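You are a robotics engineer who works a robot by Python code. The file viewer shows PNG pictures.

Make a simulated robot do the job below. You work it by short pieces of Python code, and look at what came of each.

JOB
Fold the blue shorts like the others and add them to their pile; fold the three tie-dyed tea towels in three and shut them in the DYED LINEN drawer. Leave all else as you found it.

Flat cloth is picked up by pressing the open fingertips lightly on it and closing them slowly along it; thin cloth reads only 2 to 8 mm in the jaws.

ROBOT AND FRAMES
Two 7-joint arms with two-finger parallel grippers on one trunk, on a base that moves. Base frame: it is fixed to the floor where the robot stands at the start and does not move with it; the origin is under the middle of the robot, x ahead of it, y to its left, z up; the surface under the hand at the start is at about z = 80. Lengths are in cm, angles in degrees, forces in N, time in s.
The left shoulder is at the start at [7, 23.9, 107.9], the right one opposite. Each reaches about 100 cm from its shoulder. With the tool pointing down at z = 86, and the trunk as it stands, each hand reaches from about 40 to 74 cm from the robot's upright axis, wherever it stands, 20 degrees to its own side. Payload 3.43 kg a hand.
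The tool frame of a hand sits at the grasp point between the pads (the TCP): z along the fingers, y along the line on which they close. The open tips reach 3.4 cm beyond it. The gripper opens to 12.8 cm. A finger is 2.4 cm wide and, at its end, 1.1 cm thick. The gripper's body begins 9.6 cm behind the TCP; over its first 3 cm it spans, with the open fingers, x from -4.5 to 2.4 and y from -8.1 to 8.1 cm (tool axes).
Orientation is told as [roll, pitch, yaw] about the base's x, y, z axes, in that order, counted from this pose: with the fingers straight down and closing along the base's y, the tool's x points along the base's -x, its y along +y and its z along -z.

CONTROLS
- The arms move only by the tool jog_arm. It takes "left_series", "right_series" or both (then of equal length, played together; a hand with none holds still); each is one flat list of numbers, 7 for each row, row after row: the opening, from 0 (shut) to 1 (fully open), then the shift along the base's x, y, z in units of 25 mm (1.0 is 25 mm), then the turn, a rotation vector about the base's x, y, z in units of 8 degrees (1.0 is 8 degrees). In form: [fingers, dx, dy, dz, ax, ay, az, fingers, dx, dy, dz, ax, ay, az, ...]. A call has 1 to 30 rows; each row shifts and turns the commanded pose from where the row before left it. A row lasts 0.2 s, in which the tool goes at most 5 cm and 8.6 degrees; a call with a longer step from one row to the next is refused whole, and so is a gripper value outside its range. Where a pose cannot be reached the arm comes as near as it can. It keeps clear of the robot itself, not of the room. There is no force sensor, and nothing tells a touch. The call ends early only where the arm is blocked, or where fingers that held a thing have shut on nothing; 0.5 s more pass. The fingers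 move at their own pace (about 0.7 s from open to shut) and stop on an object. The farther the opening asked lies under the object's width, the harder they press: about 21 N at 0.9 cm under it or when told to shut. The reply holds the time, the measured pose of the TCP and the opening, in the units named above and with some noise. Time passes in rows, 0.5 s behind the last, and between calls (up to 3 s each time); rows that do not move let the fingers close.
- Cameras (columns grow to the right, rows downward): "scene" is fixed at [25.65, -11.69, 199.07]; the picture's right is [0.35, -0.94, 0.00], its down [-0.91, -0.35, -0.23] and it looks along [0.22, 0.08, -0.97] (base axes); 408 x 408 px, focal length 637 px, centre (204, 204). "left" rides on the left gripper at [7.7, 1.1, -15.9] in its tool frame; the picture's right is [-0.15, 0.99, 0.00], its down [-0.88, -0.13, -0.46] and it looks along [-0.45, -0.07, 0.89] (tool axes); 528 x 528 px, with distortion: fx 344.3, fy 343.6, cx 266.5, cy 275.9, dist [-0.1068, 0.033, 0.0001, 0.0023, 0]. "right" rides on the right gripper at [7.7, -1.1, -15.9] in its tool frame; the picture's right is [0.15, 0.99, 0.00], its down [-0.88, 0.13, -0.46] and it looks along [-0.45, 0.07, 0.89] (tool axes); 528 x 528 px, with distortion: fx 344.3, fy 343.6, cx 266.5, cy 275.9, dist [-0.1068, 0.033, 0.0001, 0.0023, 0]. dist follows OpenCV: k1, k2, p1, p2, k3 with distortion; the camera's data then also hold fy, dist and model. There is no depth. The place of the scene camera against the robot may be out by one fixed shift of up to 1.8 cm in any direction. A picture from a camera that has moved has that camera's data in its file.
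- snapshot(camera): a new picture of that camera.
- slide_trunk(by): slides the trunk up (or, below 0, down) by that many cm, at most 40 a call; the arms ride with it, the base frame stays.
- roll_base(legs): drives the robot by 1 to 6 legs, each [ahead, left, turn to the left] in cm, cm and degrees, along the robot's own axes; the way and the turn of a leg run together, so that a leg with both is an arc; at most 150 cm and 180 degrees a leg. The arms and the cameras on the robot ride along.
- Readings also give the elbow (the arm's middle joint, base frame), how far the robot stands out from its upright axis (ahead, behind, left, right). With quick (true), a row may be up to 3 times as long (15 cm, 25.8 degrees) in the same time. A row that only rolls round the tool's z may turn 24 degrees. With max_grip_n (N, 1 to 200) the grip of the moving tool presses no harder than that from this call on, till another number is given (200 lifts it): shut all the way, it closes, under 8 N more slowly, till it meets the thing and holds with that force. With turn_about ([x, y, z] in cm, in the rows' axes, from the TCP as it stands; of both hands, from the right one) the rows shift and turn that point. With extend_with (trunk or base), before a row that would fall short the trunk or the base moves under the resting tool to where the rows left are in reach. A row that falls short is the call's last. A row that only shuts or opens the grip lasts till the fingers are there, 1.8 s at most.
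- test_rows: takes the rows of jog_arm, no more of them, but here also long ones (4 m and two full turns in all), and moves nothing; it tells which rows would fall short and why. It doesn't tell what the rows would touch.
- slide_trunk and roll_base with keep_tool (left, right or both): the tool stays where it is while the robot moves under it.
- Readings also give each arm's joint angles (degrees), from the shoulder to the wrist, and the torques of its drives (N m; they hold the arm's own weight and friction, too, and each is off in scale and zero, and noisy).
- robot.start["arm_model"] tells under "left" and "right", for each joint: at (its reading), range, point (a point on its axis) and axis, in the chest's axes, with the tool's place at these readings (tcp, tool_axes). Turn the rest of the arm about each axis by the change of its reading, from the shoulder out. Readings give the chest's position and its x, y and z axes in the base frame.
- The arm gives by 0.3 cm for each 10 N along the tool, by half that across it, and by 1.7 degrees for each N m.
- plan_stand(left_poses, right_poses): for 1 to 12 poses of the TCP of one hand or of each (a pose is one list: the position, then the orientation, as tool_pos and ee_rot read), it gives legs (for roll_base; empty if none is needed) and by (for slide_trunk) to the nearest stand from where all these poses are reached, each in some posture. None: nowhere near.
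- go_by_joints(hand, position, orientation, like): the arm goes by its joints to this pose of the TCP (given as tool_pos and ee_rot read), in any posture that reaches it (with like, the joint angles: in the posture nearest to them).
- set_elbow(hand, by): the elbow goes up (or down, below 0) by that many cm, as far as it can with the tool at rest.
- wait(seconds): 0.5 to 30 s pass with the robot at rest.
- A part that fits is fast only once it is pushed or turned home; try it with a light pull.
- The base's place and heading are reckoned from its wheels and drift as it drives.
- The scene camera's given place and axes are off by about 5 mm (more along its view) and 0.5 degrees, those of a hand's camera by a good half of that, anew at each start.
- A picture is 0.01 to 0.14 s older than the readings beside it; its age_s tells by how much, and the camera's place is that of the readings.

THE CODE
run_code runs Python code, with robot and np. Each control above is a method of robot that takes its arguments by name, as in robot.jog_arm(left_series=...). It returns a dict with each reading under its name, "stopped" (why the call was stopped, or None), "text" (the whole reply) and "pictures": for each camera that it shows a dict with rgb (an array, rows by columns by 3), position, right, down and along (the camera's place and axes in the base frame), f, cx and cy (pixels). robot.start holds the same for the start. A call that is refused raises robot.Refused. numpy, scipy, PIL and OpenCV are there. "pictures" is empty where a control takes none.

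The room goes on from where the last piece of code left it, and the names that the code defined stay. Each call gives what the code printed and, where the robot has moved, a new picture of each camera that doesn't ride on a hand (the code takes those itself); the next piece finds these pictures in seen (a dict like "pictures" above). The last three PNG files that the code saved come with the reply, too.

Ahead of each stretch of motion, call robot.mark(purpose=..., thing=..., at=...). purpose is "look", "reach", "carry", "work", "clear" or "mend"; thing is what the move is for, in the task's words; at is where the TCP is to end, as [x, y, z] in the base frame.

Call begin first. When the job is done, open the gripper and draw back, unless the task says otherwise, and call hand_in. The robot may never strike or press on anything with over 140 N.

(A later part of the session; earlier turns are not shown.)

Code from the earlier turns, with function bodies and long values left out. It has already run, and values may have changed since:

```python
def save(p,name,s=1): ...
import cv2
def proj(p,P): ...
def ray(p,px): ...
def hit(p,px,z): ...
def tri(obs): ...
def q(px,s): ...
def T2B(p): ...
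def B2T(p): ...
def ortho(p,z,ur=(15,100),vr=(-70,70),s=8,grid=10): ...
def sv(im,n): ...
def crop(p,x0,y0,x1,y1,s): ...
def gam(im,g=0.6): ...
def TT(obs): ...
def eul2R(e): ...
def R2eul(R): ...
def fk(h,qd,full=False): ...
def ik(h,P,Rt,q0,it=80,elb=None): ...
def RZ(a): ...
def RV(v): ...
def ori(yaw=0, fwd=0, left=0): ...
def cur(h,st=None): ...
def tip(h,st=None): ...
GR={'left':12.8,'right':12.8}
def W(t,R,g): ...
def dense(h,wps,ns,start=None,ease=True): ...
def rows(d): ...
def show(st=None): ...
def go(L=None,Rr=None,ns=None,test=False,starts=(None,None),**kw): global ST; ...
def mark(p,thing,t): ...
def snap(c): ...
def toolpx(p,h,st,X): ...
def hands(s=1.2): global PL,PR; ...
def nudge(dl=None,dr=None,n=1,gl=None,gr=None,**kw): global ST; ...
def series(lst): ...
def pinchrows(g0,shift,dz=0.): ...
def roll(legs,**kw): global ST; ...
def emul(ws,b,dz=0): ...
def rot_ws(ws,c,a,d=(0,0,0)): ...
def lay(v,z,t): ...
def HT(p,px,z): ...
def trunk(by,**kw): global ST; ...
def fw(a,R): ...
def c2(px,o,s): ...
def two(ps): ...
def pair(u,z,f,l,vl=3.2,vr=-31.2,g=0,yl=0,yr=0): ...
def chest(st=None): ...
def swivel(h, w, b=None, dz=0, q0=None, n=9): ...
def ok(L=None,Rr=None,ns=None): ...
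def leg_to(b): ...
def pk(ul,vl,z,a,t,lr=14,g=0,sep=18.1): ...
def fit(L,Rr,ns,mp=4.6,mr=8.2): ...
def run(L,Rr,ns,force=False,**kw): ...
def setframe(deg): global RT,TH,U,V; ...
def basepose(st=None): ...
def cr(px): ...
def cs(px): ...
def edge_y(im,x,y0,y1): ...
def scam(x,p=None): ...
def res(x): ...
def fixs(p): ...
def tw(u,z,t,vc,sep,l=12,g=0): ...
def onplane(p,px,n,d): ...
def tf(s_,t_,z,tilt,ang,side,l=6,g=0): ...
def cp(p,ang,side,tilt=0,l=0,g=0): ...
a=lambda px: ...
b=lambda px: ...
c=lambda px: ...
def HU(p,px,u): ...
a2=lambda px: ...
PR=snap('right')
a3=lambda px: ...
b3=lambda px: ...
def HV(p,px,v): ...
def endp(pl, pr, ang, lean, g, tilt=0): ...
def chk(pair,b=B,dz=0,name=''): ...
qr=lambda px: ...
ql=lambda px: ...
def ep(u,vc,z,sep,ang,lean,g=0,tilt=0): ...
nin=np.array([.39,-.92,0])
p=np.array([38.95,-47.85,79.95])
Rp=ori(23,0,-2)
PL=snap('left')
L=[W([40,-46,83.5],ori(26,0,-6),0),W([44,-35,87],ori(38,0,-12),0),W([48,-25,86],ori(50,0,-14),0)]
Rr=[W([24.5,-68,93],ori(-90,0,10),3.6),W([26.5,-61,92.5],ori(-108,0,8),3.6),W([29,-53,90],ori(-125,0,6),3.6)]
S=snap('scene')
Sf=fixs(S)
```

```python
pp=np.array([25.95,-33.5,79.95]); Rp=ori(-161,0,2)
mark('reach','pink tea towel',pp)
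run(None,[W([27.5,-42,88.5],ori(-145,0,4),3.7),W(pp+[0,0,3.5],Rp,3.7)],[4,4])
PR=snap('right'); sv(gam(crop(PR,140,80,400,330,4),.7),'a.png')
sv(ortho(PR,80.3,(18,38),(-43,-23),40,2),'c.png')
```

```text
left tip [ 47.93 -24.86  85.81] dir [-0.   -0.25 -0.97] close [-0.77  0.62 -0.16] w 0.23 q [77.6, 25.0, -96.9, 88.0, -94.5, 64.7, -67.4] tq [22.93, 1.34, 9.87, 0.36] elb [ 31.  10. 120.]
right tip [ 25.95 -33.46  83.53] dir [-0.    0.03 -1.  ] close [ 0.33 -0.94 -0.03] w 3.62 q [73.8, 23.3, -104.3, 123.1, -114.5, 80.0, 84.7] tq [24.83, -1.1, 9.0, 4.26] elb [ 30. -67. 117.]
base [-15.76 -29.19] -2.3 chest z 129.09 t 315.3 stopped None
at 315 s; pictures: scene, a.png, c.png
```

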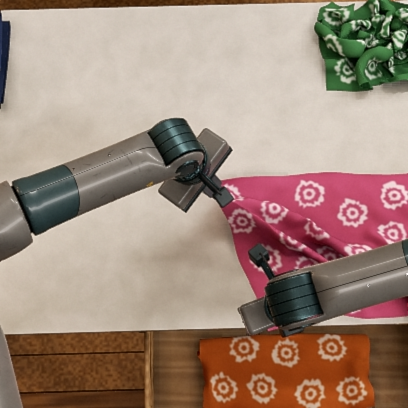

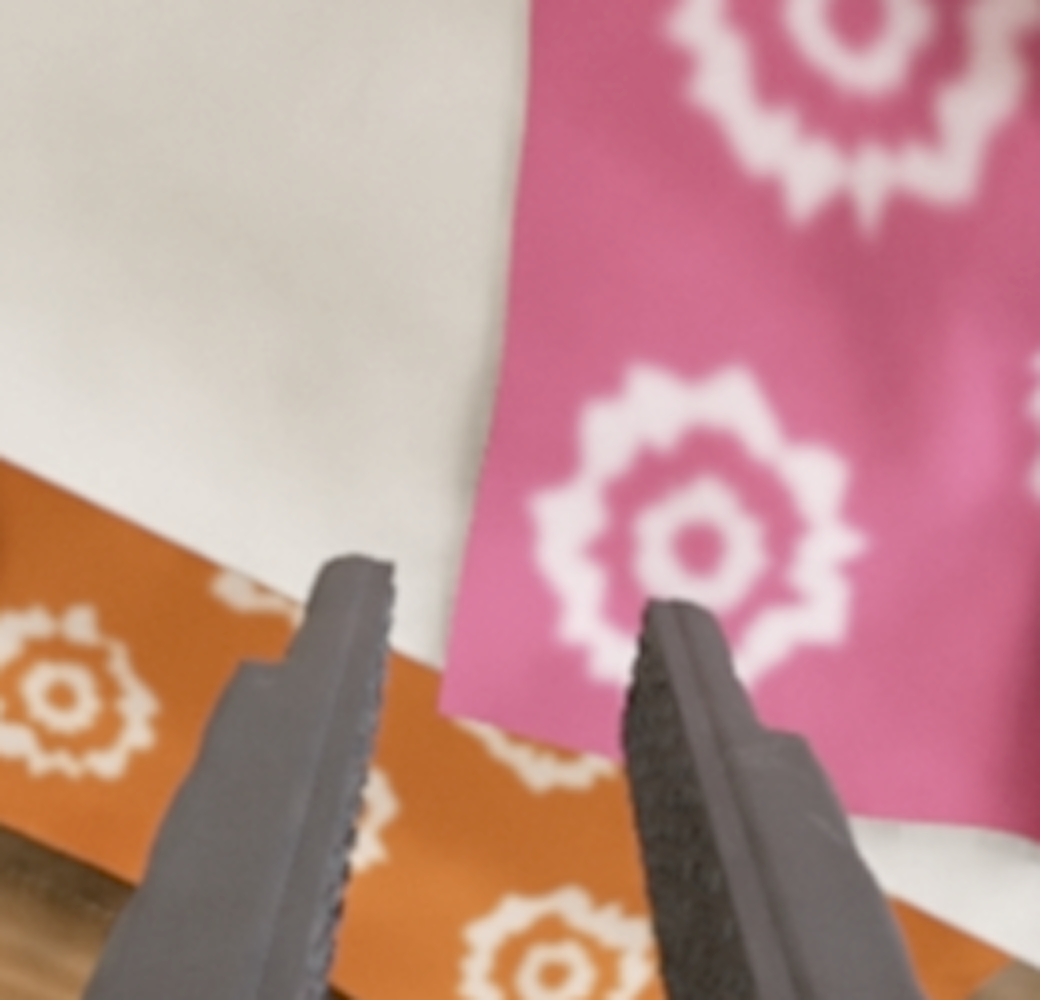

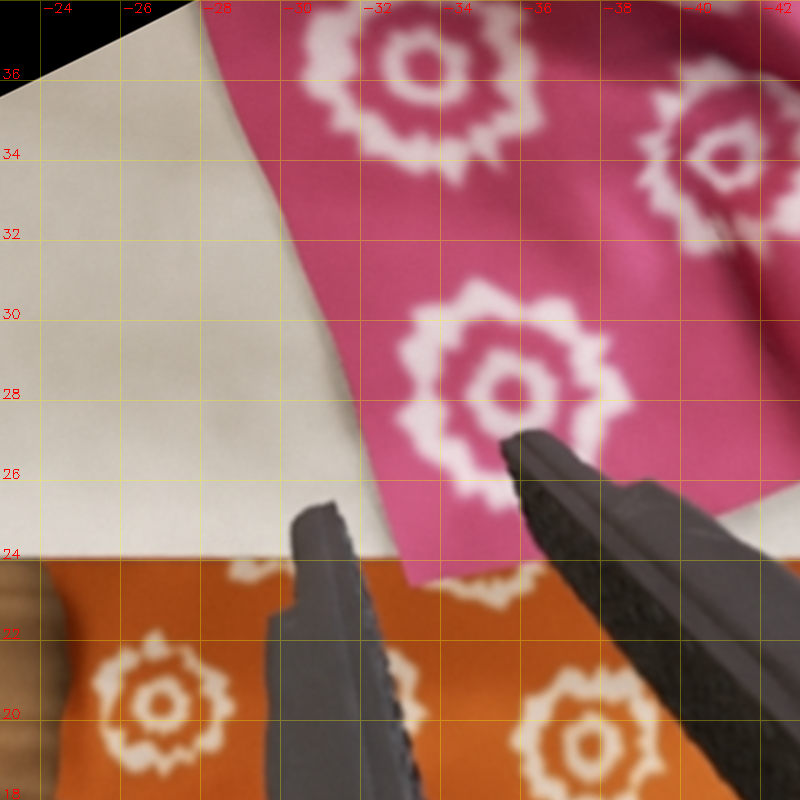

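```python
pp=np.array([26.15,-33.55,79.95]); nin=np.array([.31,-.95,0])
if run(None,[W(pp+[0,0,.8],Rp,3.7),W(pp,Rp,3.7)],[2,2]):
    ST=robot.jog_arm(right_series=series(pinchrows(3.7,1.45*nin))); GR.update(right=0); show()
PR=snap('right'); sv(gam(crop(PR,140,80,400,330,4),.7),'a.png')
```

```text
left tip [ 47.91 -24.88  85.84] dir [-0.   -0.25 -0.97] close [-0.77  0.62 -0.16] w 0.23 q [77.5, 25.0, -96.9, 88.0, -94.5, 64.7, -67.5] tq [22.59, 0.82, 9.97, 0.04] elb [ 31.  10. 120.]
right tip [ 26.08 -33.59  80.21] dir [ 0.01  0.04 -1.  ] close [ 0.33 -0.94 -0.03] w 3.62 q [71.1, 23.4, -106.6, 120.5, -118.7, 77.3, 83.7] tq [21.63, -1.42, 7.39, 2.85] elb [ 30. -67. 115.]
base [-15.75 -29.19] -2.3 chest z 129.18 t 316.2 stopped None
left tip [ 47.98 -24.84  85.85] dir [-0.   -0.25 -0.97] close [-0.77  0.62 -0.16] w 0.23 q [77.5, 24.9, -96.9, 87.7, -94.4, 64.7, -67.6] tq [23.24, 0.87, 10.15, 0.25] elb [ 31.  10. 120.]
right tip [ 26.54 -34.8   80.16] dir [ 0.01  0.04 -1.  ] close [ 0.32 -0.95 -0.03] w 0.25 q [71.2, 25.3, -106.5, 120.8, -118.7, 76.7, 82.4] tq [21.24, 0.74, 6.42, 1.93] elb [ 29. -69. 115.]
base [-15.75 -29.18] -2.3 chest z 129.17 t 317.9 stopped None
at 318 s; pictures: scene, a.png
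```

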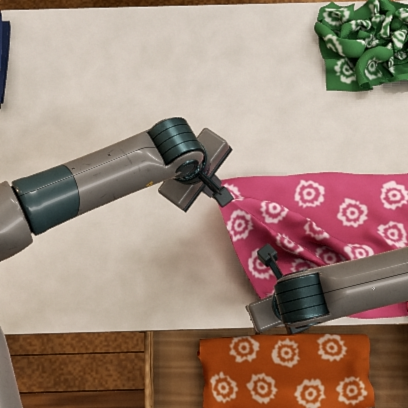

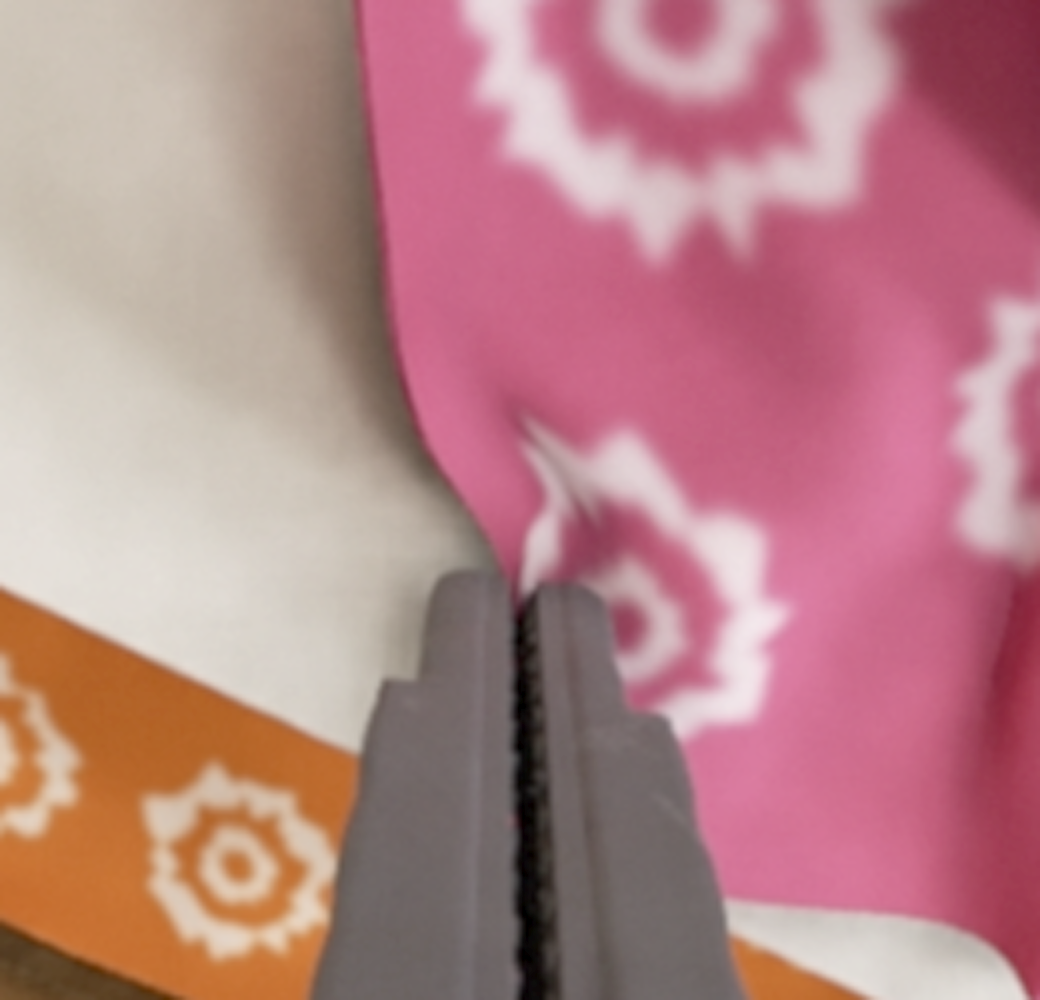

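```python
def tp(u,vc,z,ang,sep,tilt,l=12,g=0):
    a=RZ(ang)@np.array([0,sep/2,0]); c=np.array([u,vc,z],float)
    return cp(c+a,ang,1,tilt,l,g),cp(c-a,ang,-1,tilt,l,g)
mark('work','pink tea towel',[62,-12,128])
L,Rr=two([tp(40,-29,90,-52,24.5,2,8),tp(47,-27,106,-24,25,14,10),tp(57,-25.5,121,-5,25,32,12),tp(64,-25,128,0,25,45,12)])
run(L,Rr,[4,6,6,4])
hands()
S=snap('scene'); Sf=fixs(S)
```

```text
left tip [ 64.08 -12.53 127.93] dir [ 0.69 -0.21 -0.69] close [-0.71  0.   -0.71] w 0.23 q [105.5, 39.2, -85.5, 96.6, -107.9, 68.4, -33.3] tq [22.05, -1.48, 10.72, -2.69] elb [ 25.  19. 139.]
right tip [ 64.09 -37.66 127.69] dir [ 0.69  0.21 -0.69] close [0.71 0.   0.71] w 0.25 q [110.7, 31.0, -93.7, 95.4, -108.2, 65.4, -23.5] tq [29.44, -3.41, 11.77, -1.45] elb [ 28. -72. 143.]
base [-15.76 -29.19] -2.3 chest z 129.2 t 323.1 stopped None
at 324 s; pictures: scene, h.png
```

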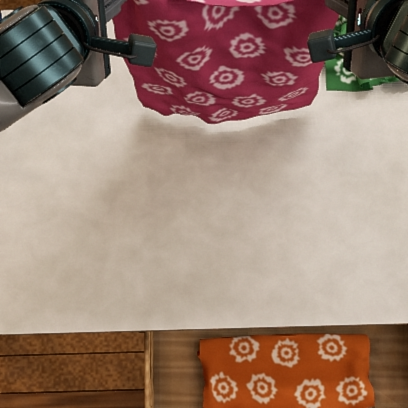

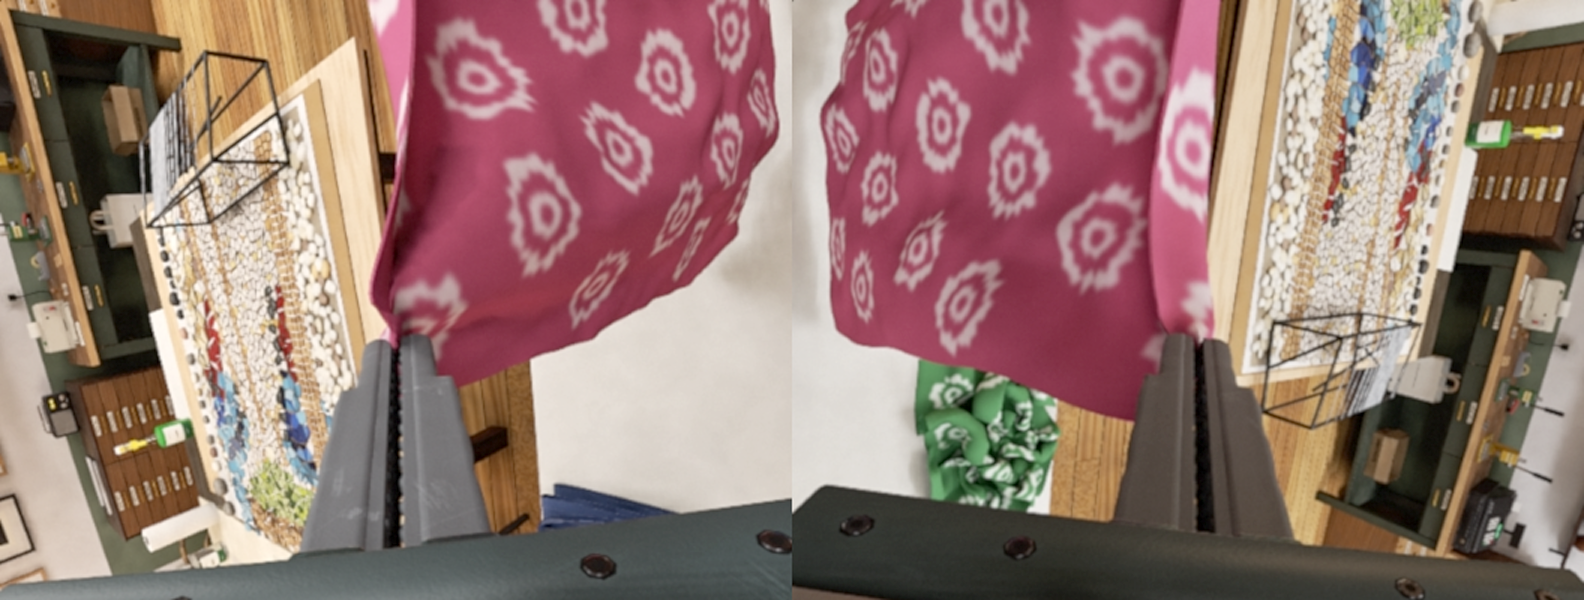

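```python
sv(gam(crop(S,90,0,360,140,5),.7),'a.png')
print('tail R',TT([(PR,qr((838,334))),(Sf,(312,104))]))
print('tail L',TT([(PL,ql((738,228))),(Sf,(143,106))]))
```

```text
tail R (array([ 56.19, -39.56, 106.19]), array([0.47, 0.47]))
tail L (array([ 54.88, -14.95, 112.44]), array([1.49, 1.49]))
at 324 s; pictures: a.png
```

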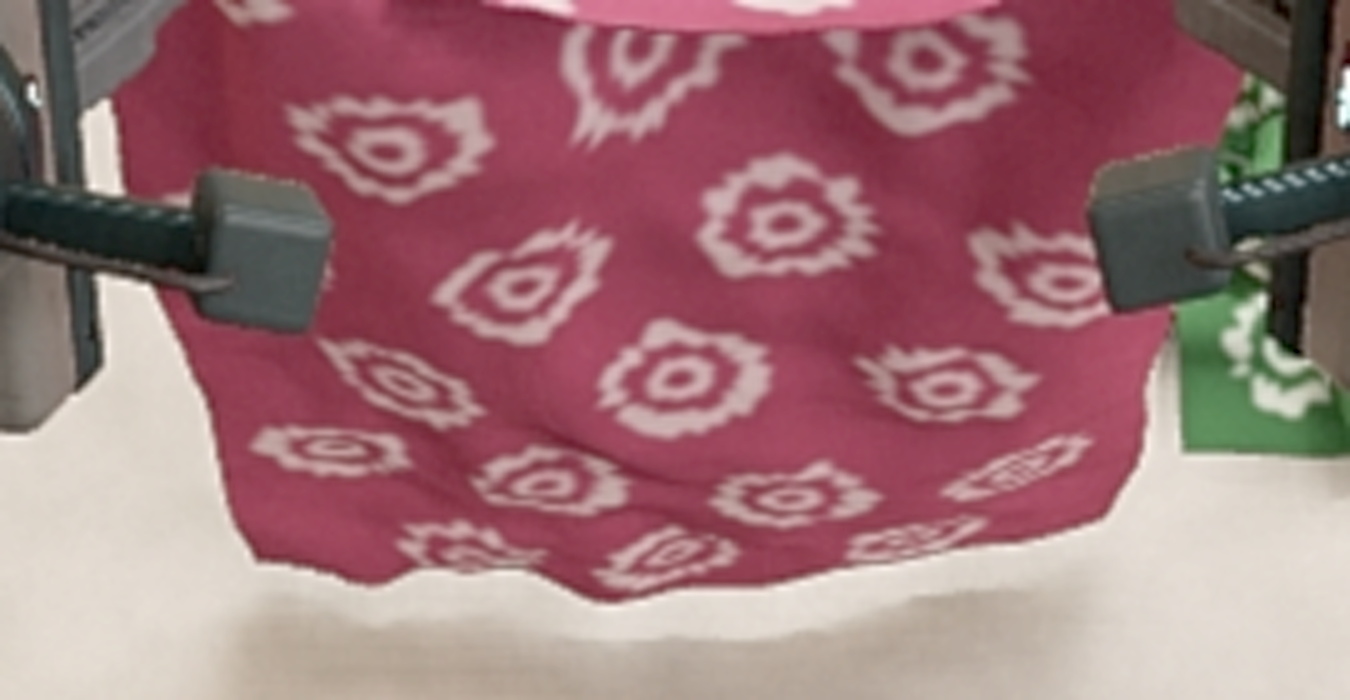

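```python
a5=lambda px:c2(px,(90,0),5)
for u in (64,65,66): print(u,[HU(Sf,a5(p),u) for p in[(257,560),(612,602),(1105,518)]])
hands(); 
im=np.concatenate([PL['rgb'],PR['rgb']],1); sv(gam(cv2.resize(im,None,fx=1.5,fy=1.5,interpolation=cv2.INTER_CUBIC),.75),'h.png')
print('top hem mid',[HU(Sf,a5((780,32)),u) for u in (61,62,63)])
for u in (64,65,66): print(u,HU(PR,qr((838,334)),u),HU(PL,ql((738,228)),u),HU(PR,qr((1137,420)),u),HU(PL,ql((445,385)),u))
```

```text
64 [array([ 64. , -10.8,  85.3]), array([ 64. , -24.2,  79.9]), array([ 64. , -42.4,  87.2])]
65 [array([ 65. , -10.5,  82.7]), array([ 65. , -24.3,  77.2]), array([ 65. , -42.9,  84.8])]
66 [array([ 66. , -10.3,  80.2]), array([ 66. , -24.3,  74.6]), array([ 66. , -43.4,  82.3])]
top hem mid [array([ 61. , -27.8, 127. ]), array([ 62. , -27.9, 125.3]), array([ 63. , -28.1, 123.6])]
64 [ 64.  -46.4  68.8] [ 64.  -16.4  77.4] [ 64.  -40.6 124.9] [ 64.  -11.2 125.4]
65 [ 65.  -47.2  64. ] [ 65.  -16.4  73.2] [ 65.  -41.1 123.8] [ 65.  -10.9 124.3]
66 [ 66.  -48.   59.2] [ 66.  -16.4  69. ] [ 66.  -41.5 122.8] [ 66.  -10.6 123.2]
at 327 s; pictures: h.png
```

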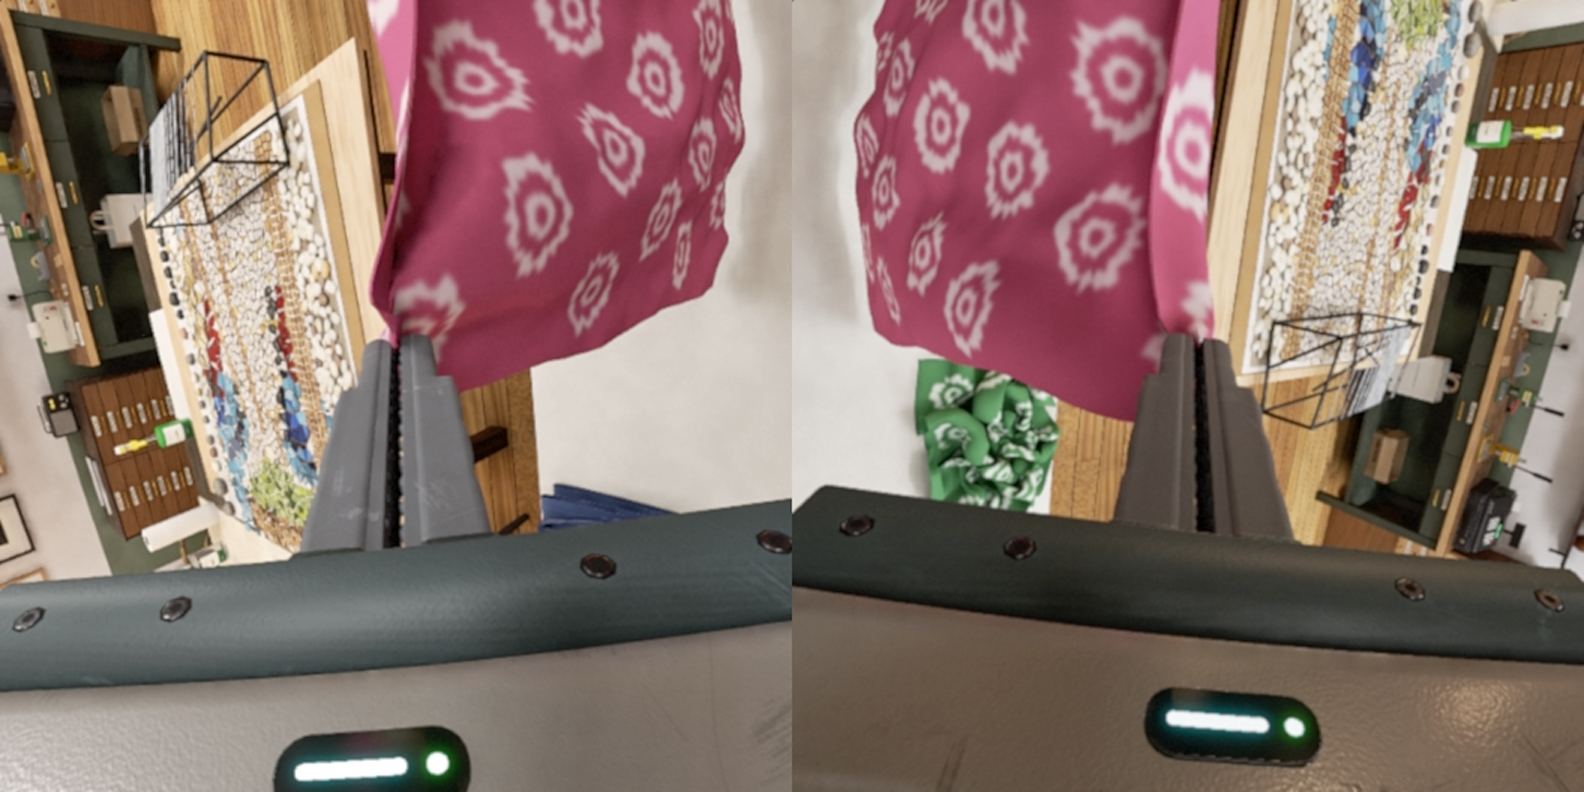

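```python
S=snap('scene'); Sf=fixs(S); sv(gam(crop(S,90,0,360,140,5),.7),'a.png'); hands()
```

```text
at 327 s; pictures: a.png, h.png
```

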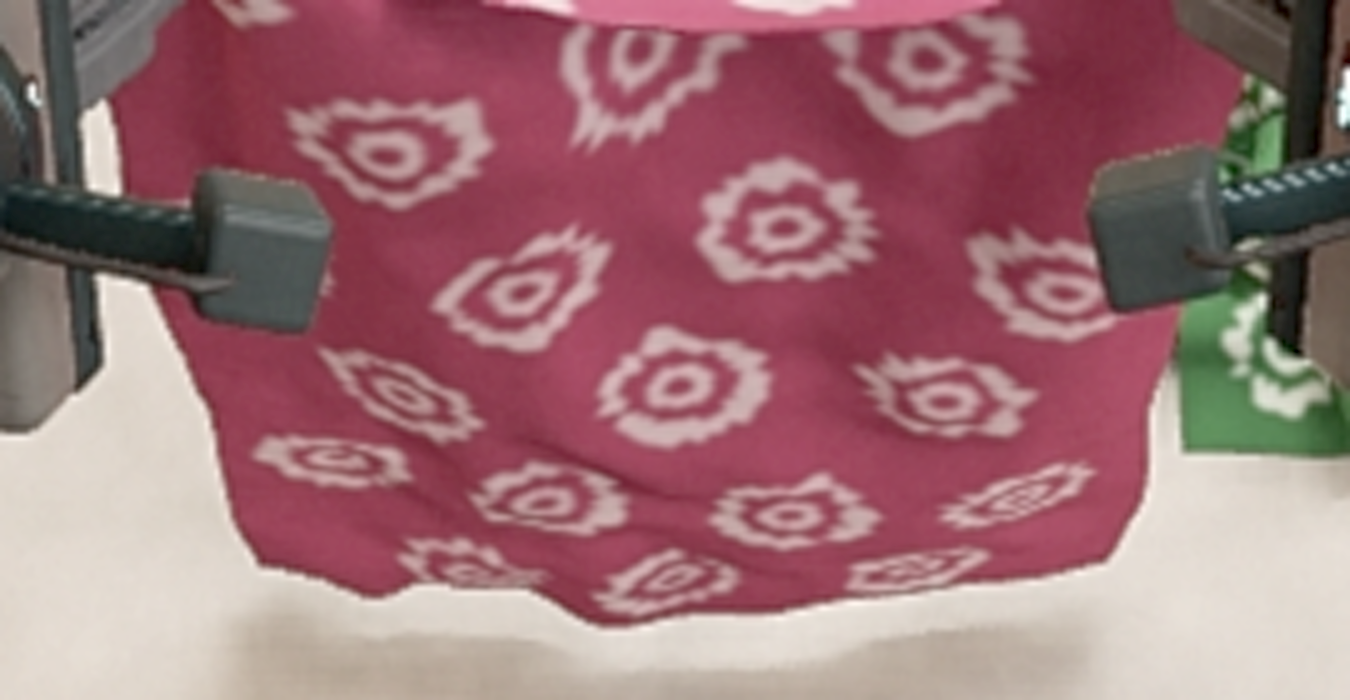

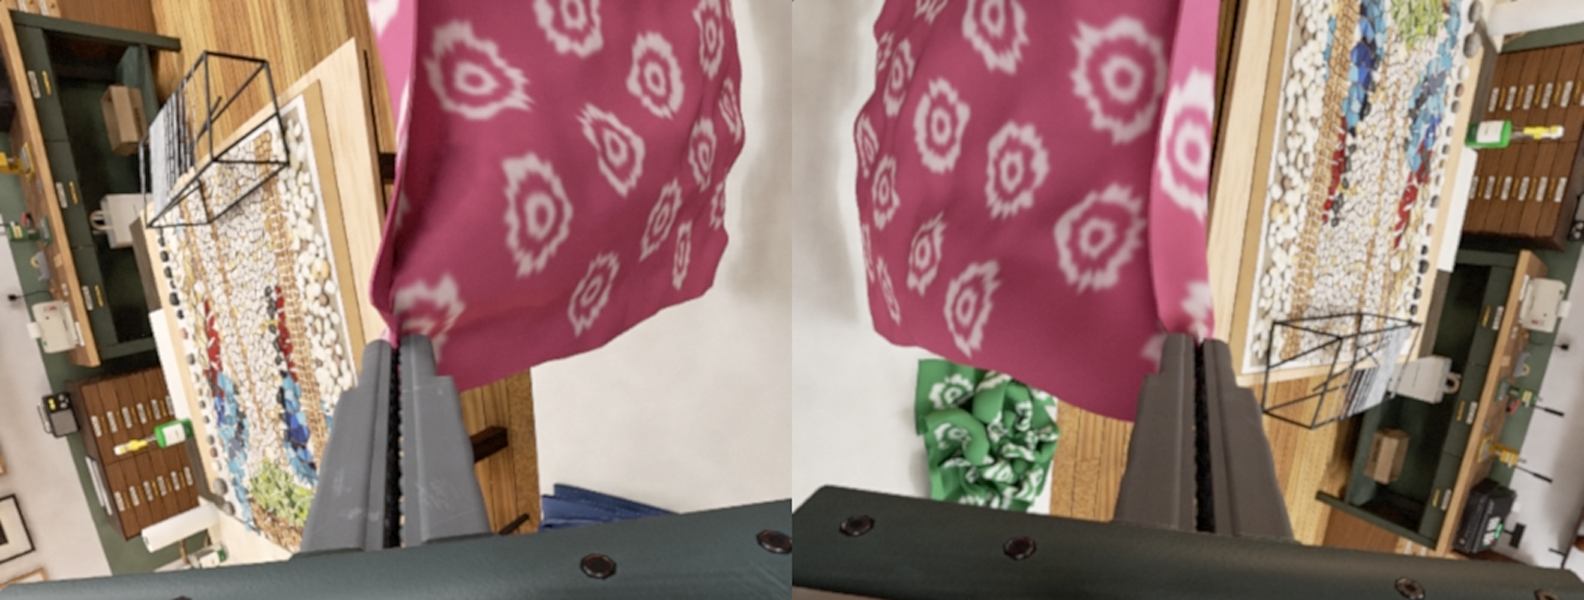

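```python
print('tail R',TT([(PR,qr((875,332))),(Sf,a5((1110,558)))]))
print('tail L',TT([(PL,ql((712,289))),(Sf,a5((259,562)))]))
print('flower',TT([(PL,ql((658,219))),(Sf,a5((402,396)))]), TT([(PR,qr((884,190))),(Sf,a5((793,516)))]))
```

```text
tail R (array([ 65.53, -44.2 ,  79.19]), array([0.16, 0.16]))
tail L (array([ 65.77, -10.42,  80.6 ]), array([0., 0.]))
flower (array([ 62.66, -17.37, 103.04]), array([0.29, 0.29])) (array([ 62.44, -30.39,  92.3 ]), array([0.11, 0.11]))
at 327 s; pictures: none, as the robot has not moved
```

```python
mark('work','pink tea towel',[26,-12,89])
vc=-24.5
ps=[tp(74,vc,130.5,0,25.6,55),tp(81,vc,130.5,0,26,63),tp(77,vc,124,0,26,60),tp(63,vc,111,0,26,44),tp(48,vc,100,0,26,24),tp(35,vc,92.5,0,26,8),tp(26,vc,89,0,26,-4)]
L,Rr=two(ps)
run(L,Rr,[4,4,4,6,6,5,5])
hands()
S=snap('scene'); Sf=fixs(S); sv(ortho(Sf,80.3,(20,80),(-52,2),16,5),'c.png')
```

```text
left tip [ 25.84 -11.55  89.02] dir [-0.07 -0.21 -0.97] close [-1.   -0.    0.07] w 0.23 q [76.8, 51.6, -99.6, 131.2, -103.4, 69.2, -9.6] tq [14.52, 3.51, 8.77, 1.85] elb [ 20.  26. 122.]
right tip [ 25.9  -37.57  89.07] dir [-0.07  0.21 -0.98] close [ 1.   -0.   -0.07] w 0.23 q [82.0, 36.8, -105.8, 129.5, -105.6, 66.0, 5.4] tq [24.47, -0.51, 9.24, 2.21] elb [ 28. -76. 123.]
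base [-15.76 -29.19] -2.3 chest z 129.18 t 335.2 stopped None
at 335 s; pictures: scene, h.png, c.png
```

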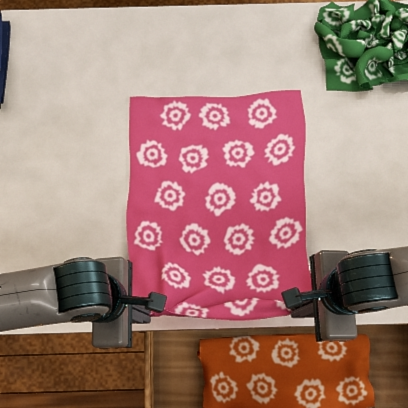

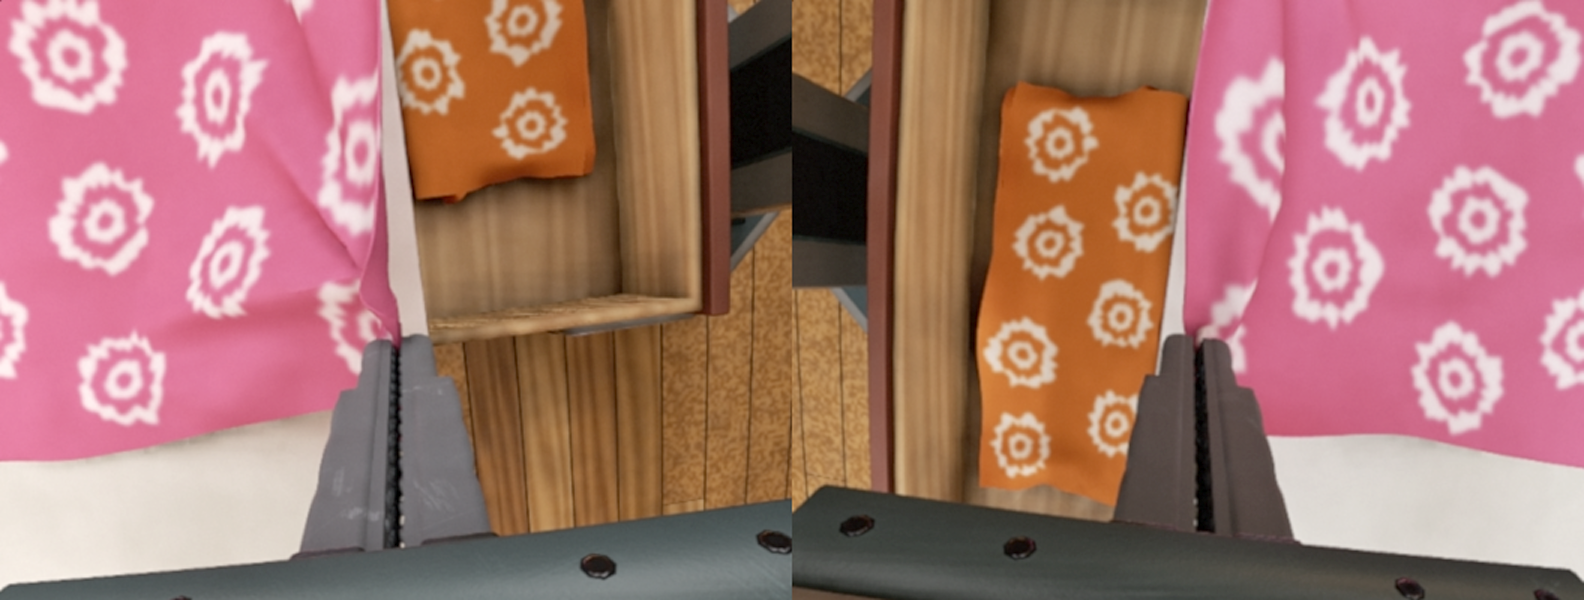

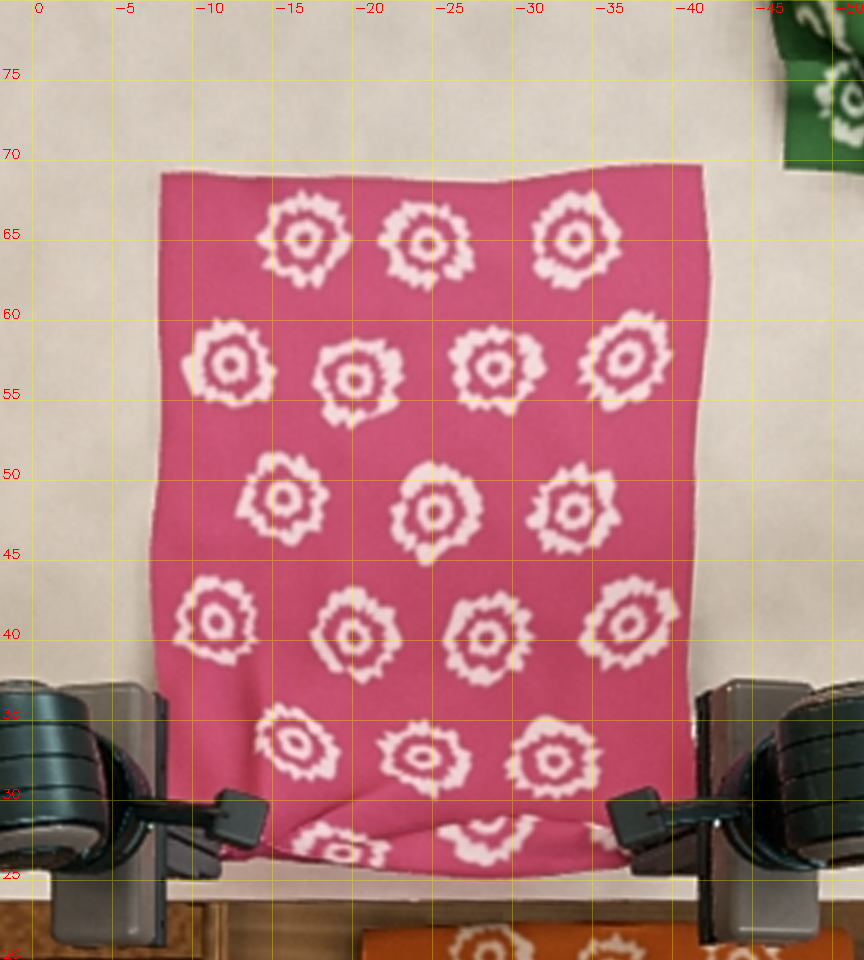

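```python
Bc=tuple(basepose())
for l in (12,20,26):
    for u,t in((34,34),(34,28),(30,22)):
        chk(tp(u,-24.7,82,0,29.5,t,l),Bc,name=f'l{l} u{u} t{t}')
chk(tp(20.5,-24.7,88,0,26.3,-10,12),Bc,name='near')
chk(tp(45.3,-24.7,81.6,0,26.3,-36,12),Bc,name='away')
chk(tp(50,-24.7,86,0,26.3,-28,12),Bc,name='away out')
chk(tp(63.6,-24.7,80,0,29.5,0,2),Bc,name='far')
```

```text
l12 u34 t34 l [24, 51, -61, 133, -162, 71, -22] e=0.0 r [54, 41, -94, 131, -160, 77, 2] e=1.4
l12 u34 t28 l [71, 52, -115, 131, -158, 60, 9] e=0.0 r [72, 37, -116, 130, -158, 69, 19] e=0.0
l12 u30 t22 l [72, 52, -116, 134, -152, 61, 9] e=0.0 r [73, 37, -116, 133, -152, 70, 20] e=0.0
l20 u34 t34 l [41, 59, -83, 130, -162, 53, -10] e=0.0 r [20, 40, -55, 131, -162, 72, -28] e=0.0
l20 u34 t28 l [68, 57, -112, 129, -158, 47, 3] e=0.0 r [69, 44, -112, 129, -161, 58, 14] e=0.0
l20 u30 t22 l [69, 58, -113, 132, -152, 49, 2] e=0.0 r [69, 44, -113, 133, -155, 59, 14] e=0.0
l26 u34 t34 l [47, 62, -90, 128, -161, 40, -9] e=0.0 r [36, 49, -76, 129, -162, 56, -13] e=0.0
l26 u34 t28 l [66, 60, -109, 126, -156, 37, -2] e=0.0 r [65, 48, -110, 128, -161, 49, 10] e=0.0
l26 u30 t22 l [67, 62, -111, 130, -149, 39, -4] e=0.0 r [66, 49, -111, 131, -156, 50, 10] e=0.0
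near l [82, 51, -111, 134, -101, 64, -6] e=0.0 r [82, 36, -110, 132, -103, 63, 8] e=0.0
away l [73, 16, -103, 40, -62, 95, -66] e=0.0 r [73, 9, -102, 37, -61, 93, -60] e=0.0
away out l [78, 18, -101, 43, -64, 92, -65] e=0.0 r [77, 10, -100, 40, -64, 91, -59] e=0.0
far l [76, 10, -103, 30, -82, 70, -70] e=0.0 r [75, 0, -102, 22, -82, 71, -68] e=0.0
at 335 s; pictures: none, as the robot has not moved
```

```python
vc=-24.55
mark('work','pink tea towel',[44,-11.3,81.7])
ps=[tp(20.2,vc,88.3,0,26.4,-9),tp(23.5,vc,91,0,26.4,-12),tp(31.5,vc,92.3,0,26.4,-20),tp(39.5,vc,88.5,0,26.4,-30),tp(43,vc,84,0,26.4,-35)]
L,Rr=two(ps)
run(L,Rr,[5,3,4,4,3])
hands()
S=snap('scene'); Sf=fixs(S); sv(ortho(Sf,80.5,(20,72),(-52,2),18,5),'c.png')
```

```text
left tip [ 43.09 -11.39  83.95] dir [-0.56 -0.2  -0.81] close [-0.82 -0.    0.57] w 0.23 q [73.6, 24.8, -96.5, 58.7, -67.0, 92.8, -55.0] tq [24.05, 1.73, 8.02, -1.05] elb [ 30.  10. 118.]
right tip [ 43.11 -37.71  83.98] dir [-0.56  0.2  -0.8 ] close [ 0.82 -0.   -0.57] w 0.23 q [74.3, 16.5, -98.6, 56.4, -64.0, 89.8, -49.6] tq [33.93, -0.79, 8.45, 0.7] elb [ 32. -62. 117.]
base [-15.76 -29.19] -2.3 chest z 129.14 t 340.3 stopped None
at 340 s; pictures: scene, h.png, c.png
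```

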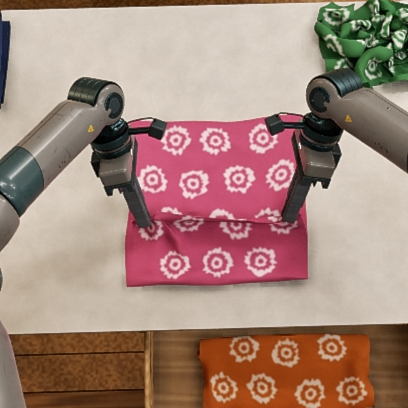

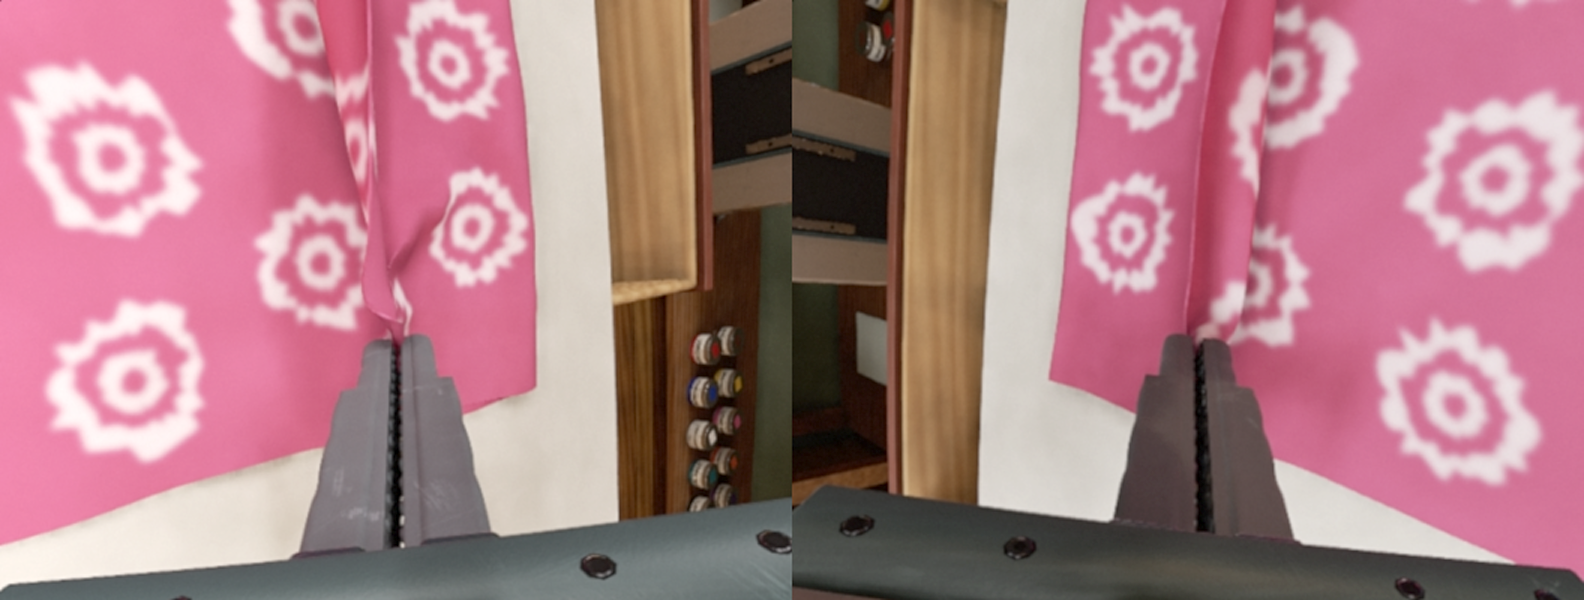

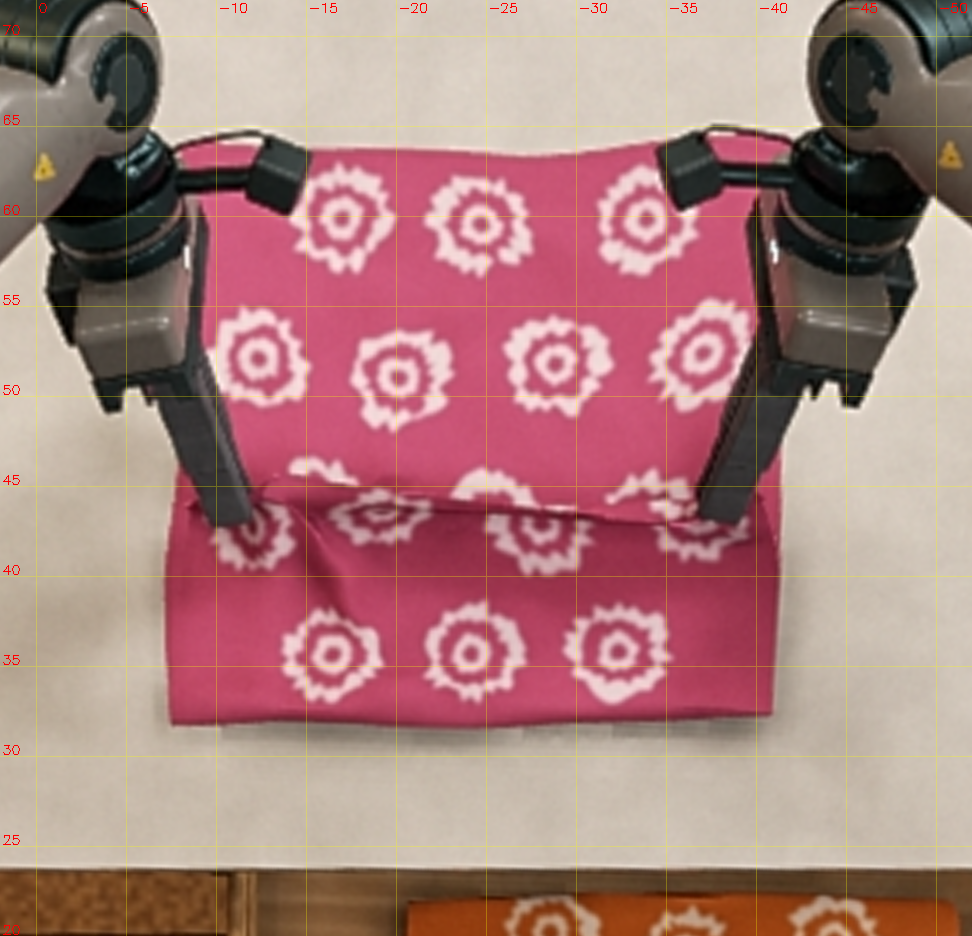

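```python
sv(gam(crop(PL,180,0,330,250,4),.7),'a.png'); sv(gam(crop(PR,200,0,350,250,4),.7),'b.png'); sv(gam(crop(S,120,195,315,250,7),.8),'c.png')
```

```text
at 340 s; pictures: a.png, b.png, c.png
```

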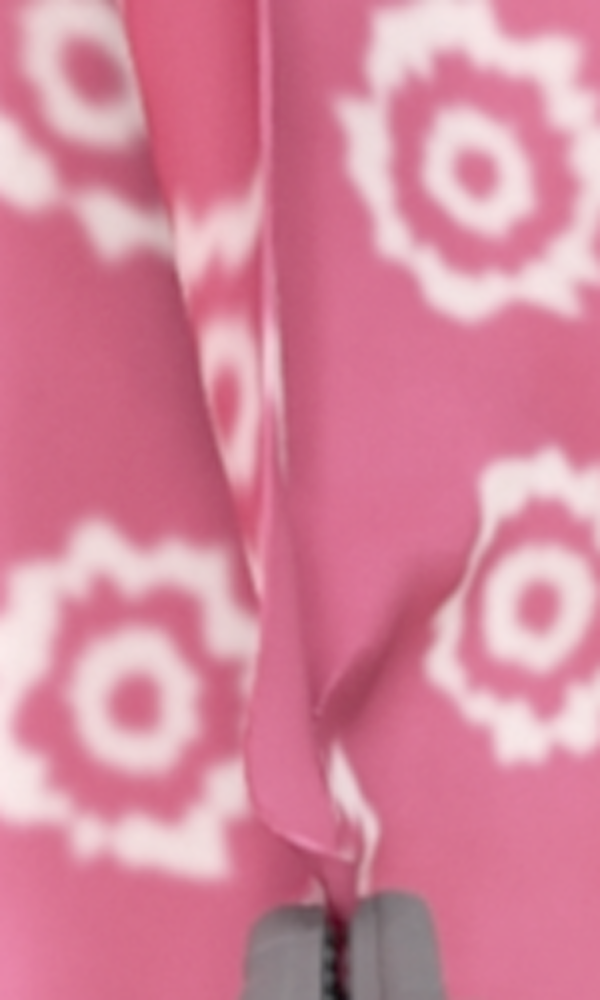

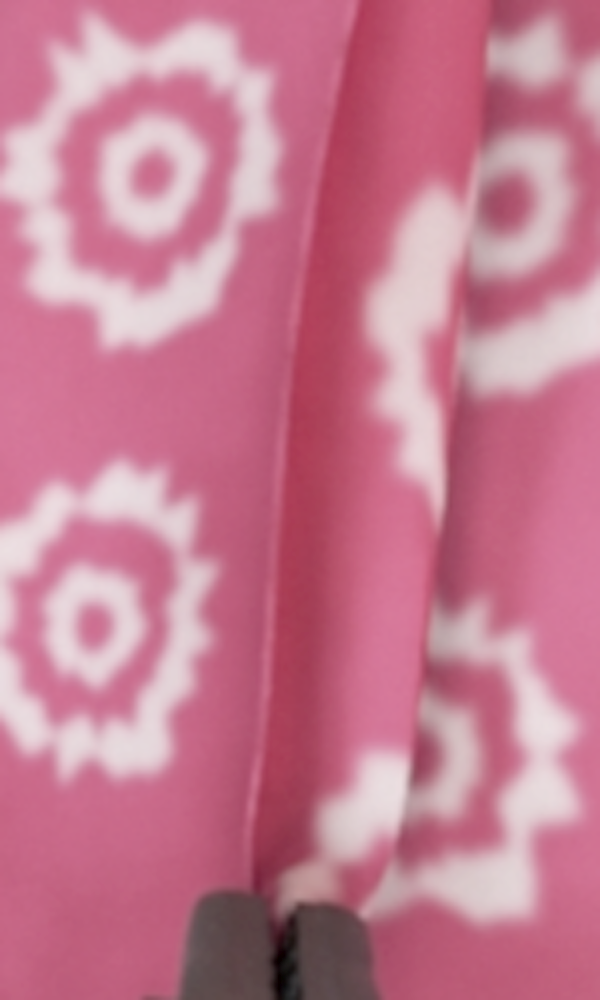

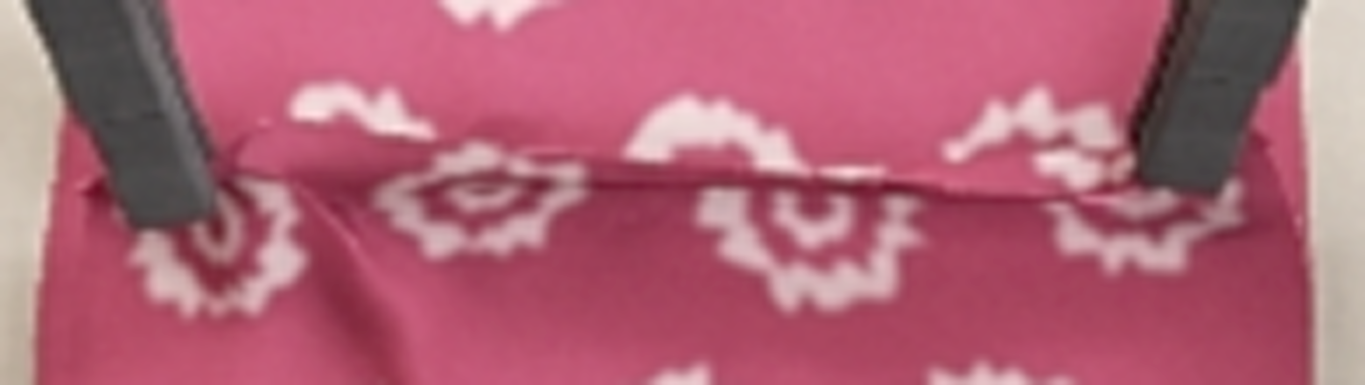

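```python
L,Rr=two([tp(45,vc,82.9,0,26.8,-36),tp(45.6,vc,81.7,0,26.9,-37)])
run(L,Rr,[2,2])
hands()
S=snap('scene'); Sf=fixs(S); sv(ortho(Sf,80.5,(20,72),(-52,2),18,5),'c.png')
```

```text
left tip [ 45.56 -11.15  81.71] dir [-0.59 -0.21 -0.78] close [-0.79  0.    0.61] w 0.23 q [71.4, 16.7, -96.6, 39.2, -66.6, 98.2, -65.4] tq [25.95, 2.28, 6.58, -0.74] elb [ 31.   4. 116.]
right tip [ 45.62 -38.    81.68] dir [-0.59  0.21 -0.78] close [ 0.8 -0.  -0.6] w 0.23 q [71.9, 9.3, -98.5, 37.6, -63.6, 95.1, -59.8] tq [33.67, 0.14, 6.93, 0.97] elb [ 32. -57. 115.]
base [-15.76 -29.19] -2.3 chest z 129.14 t 342.8 stopped None
at 343 s; pictures: scene, h.png, c.png
```

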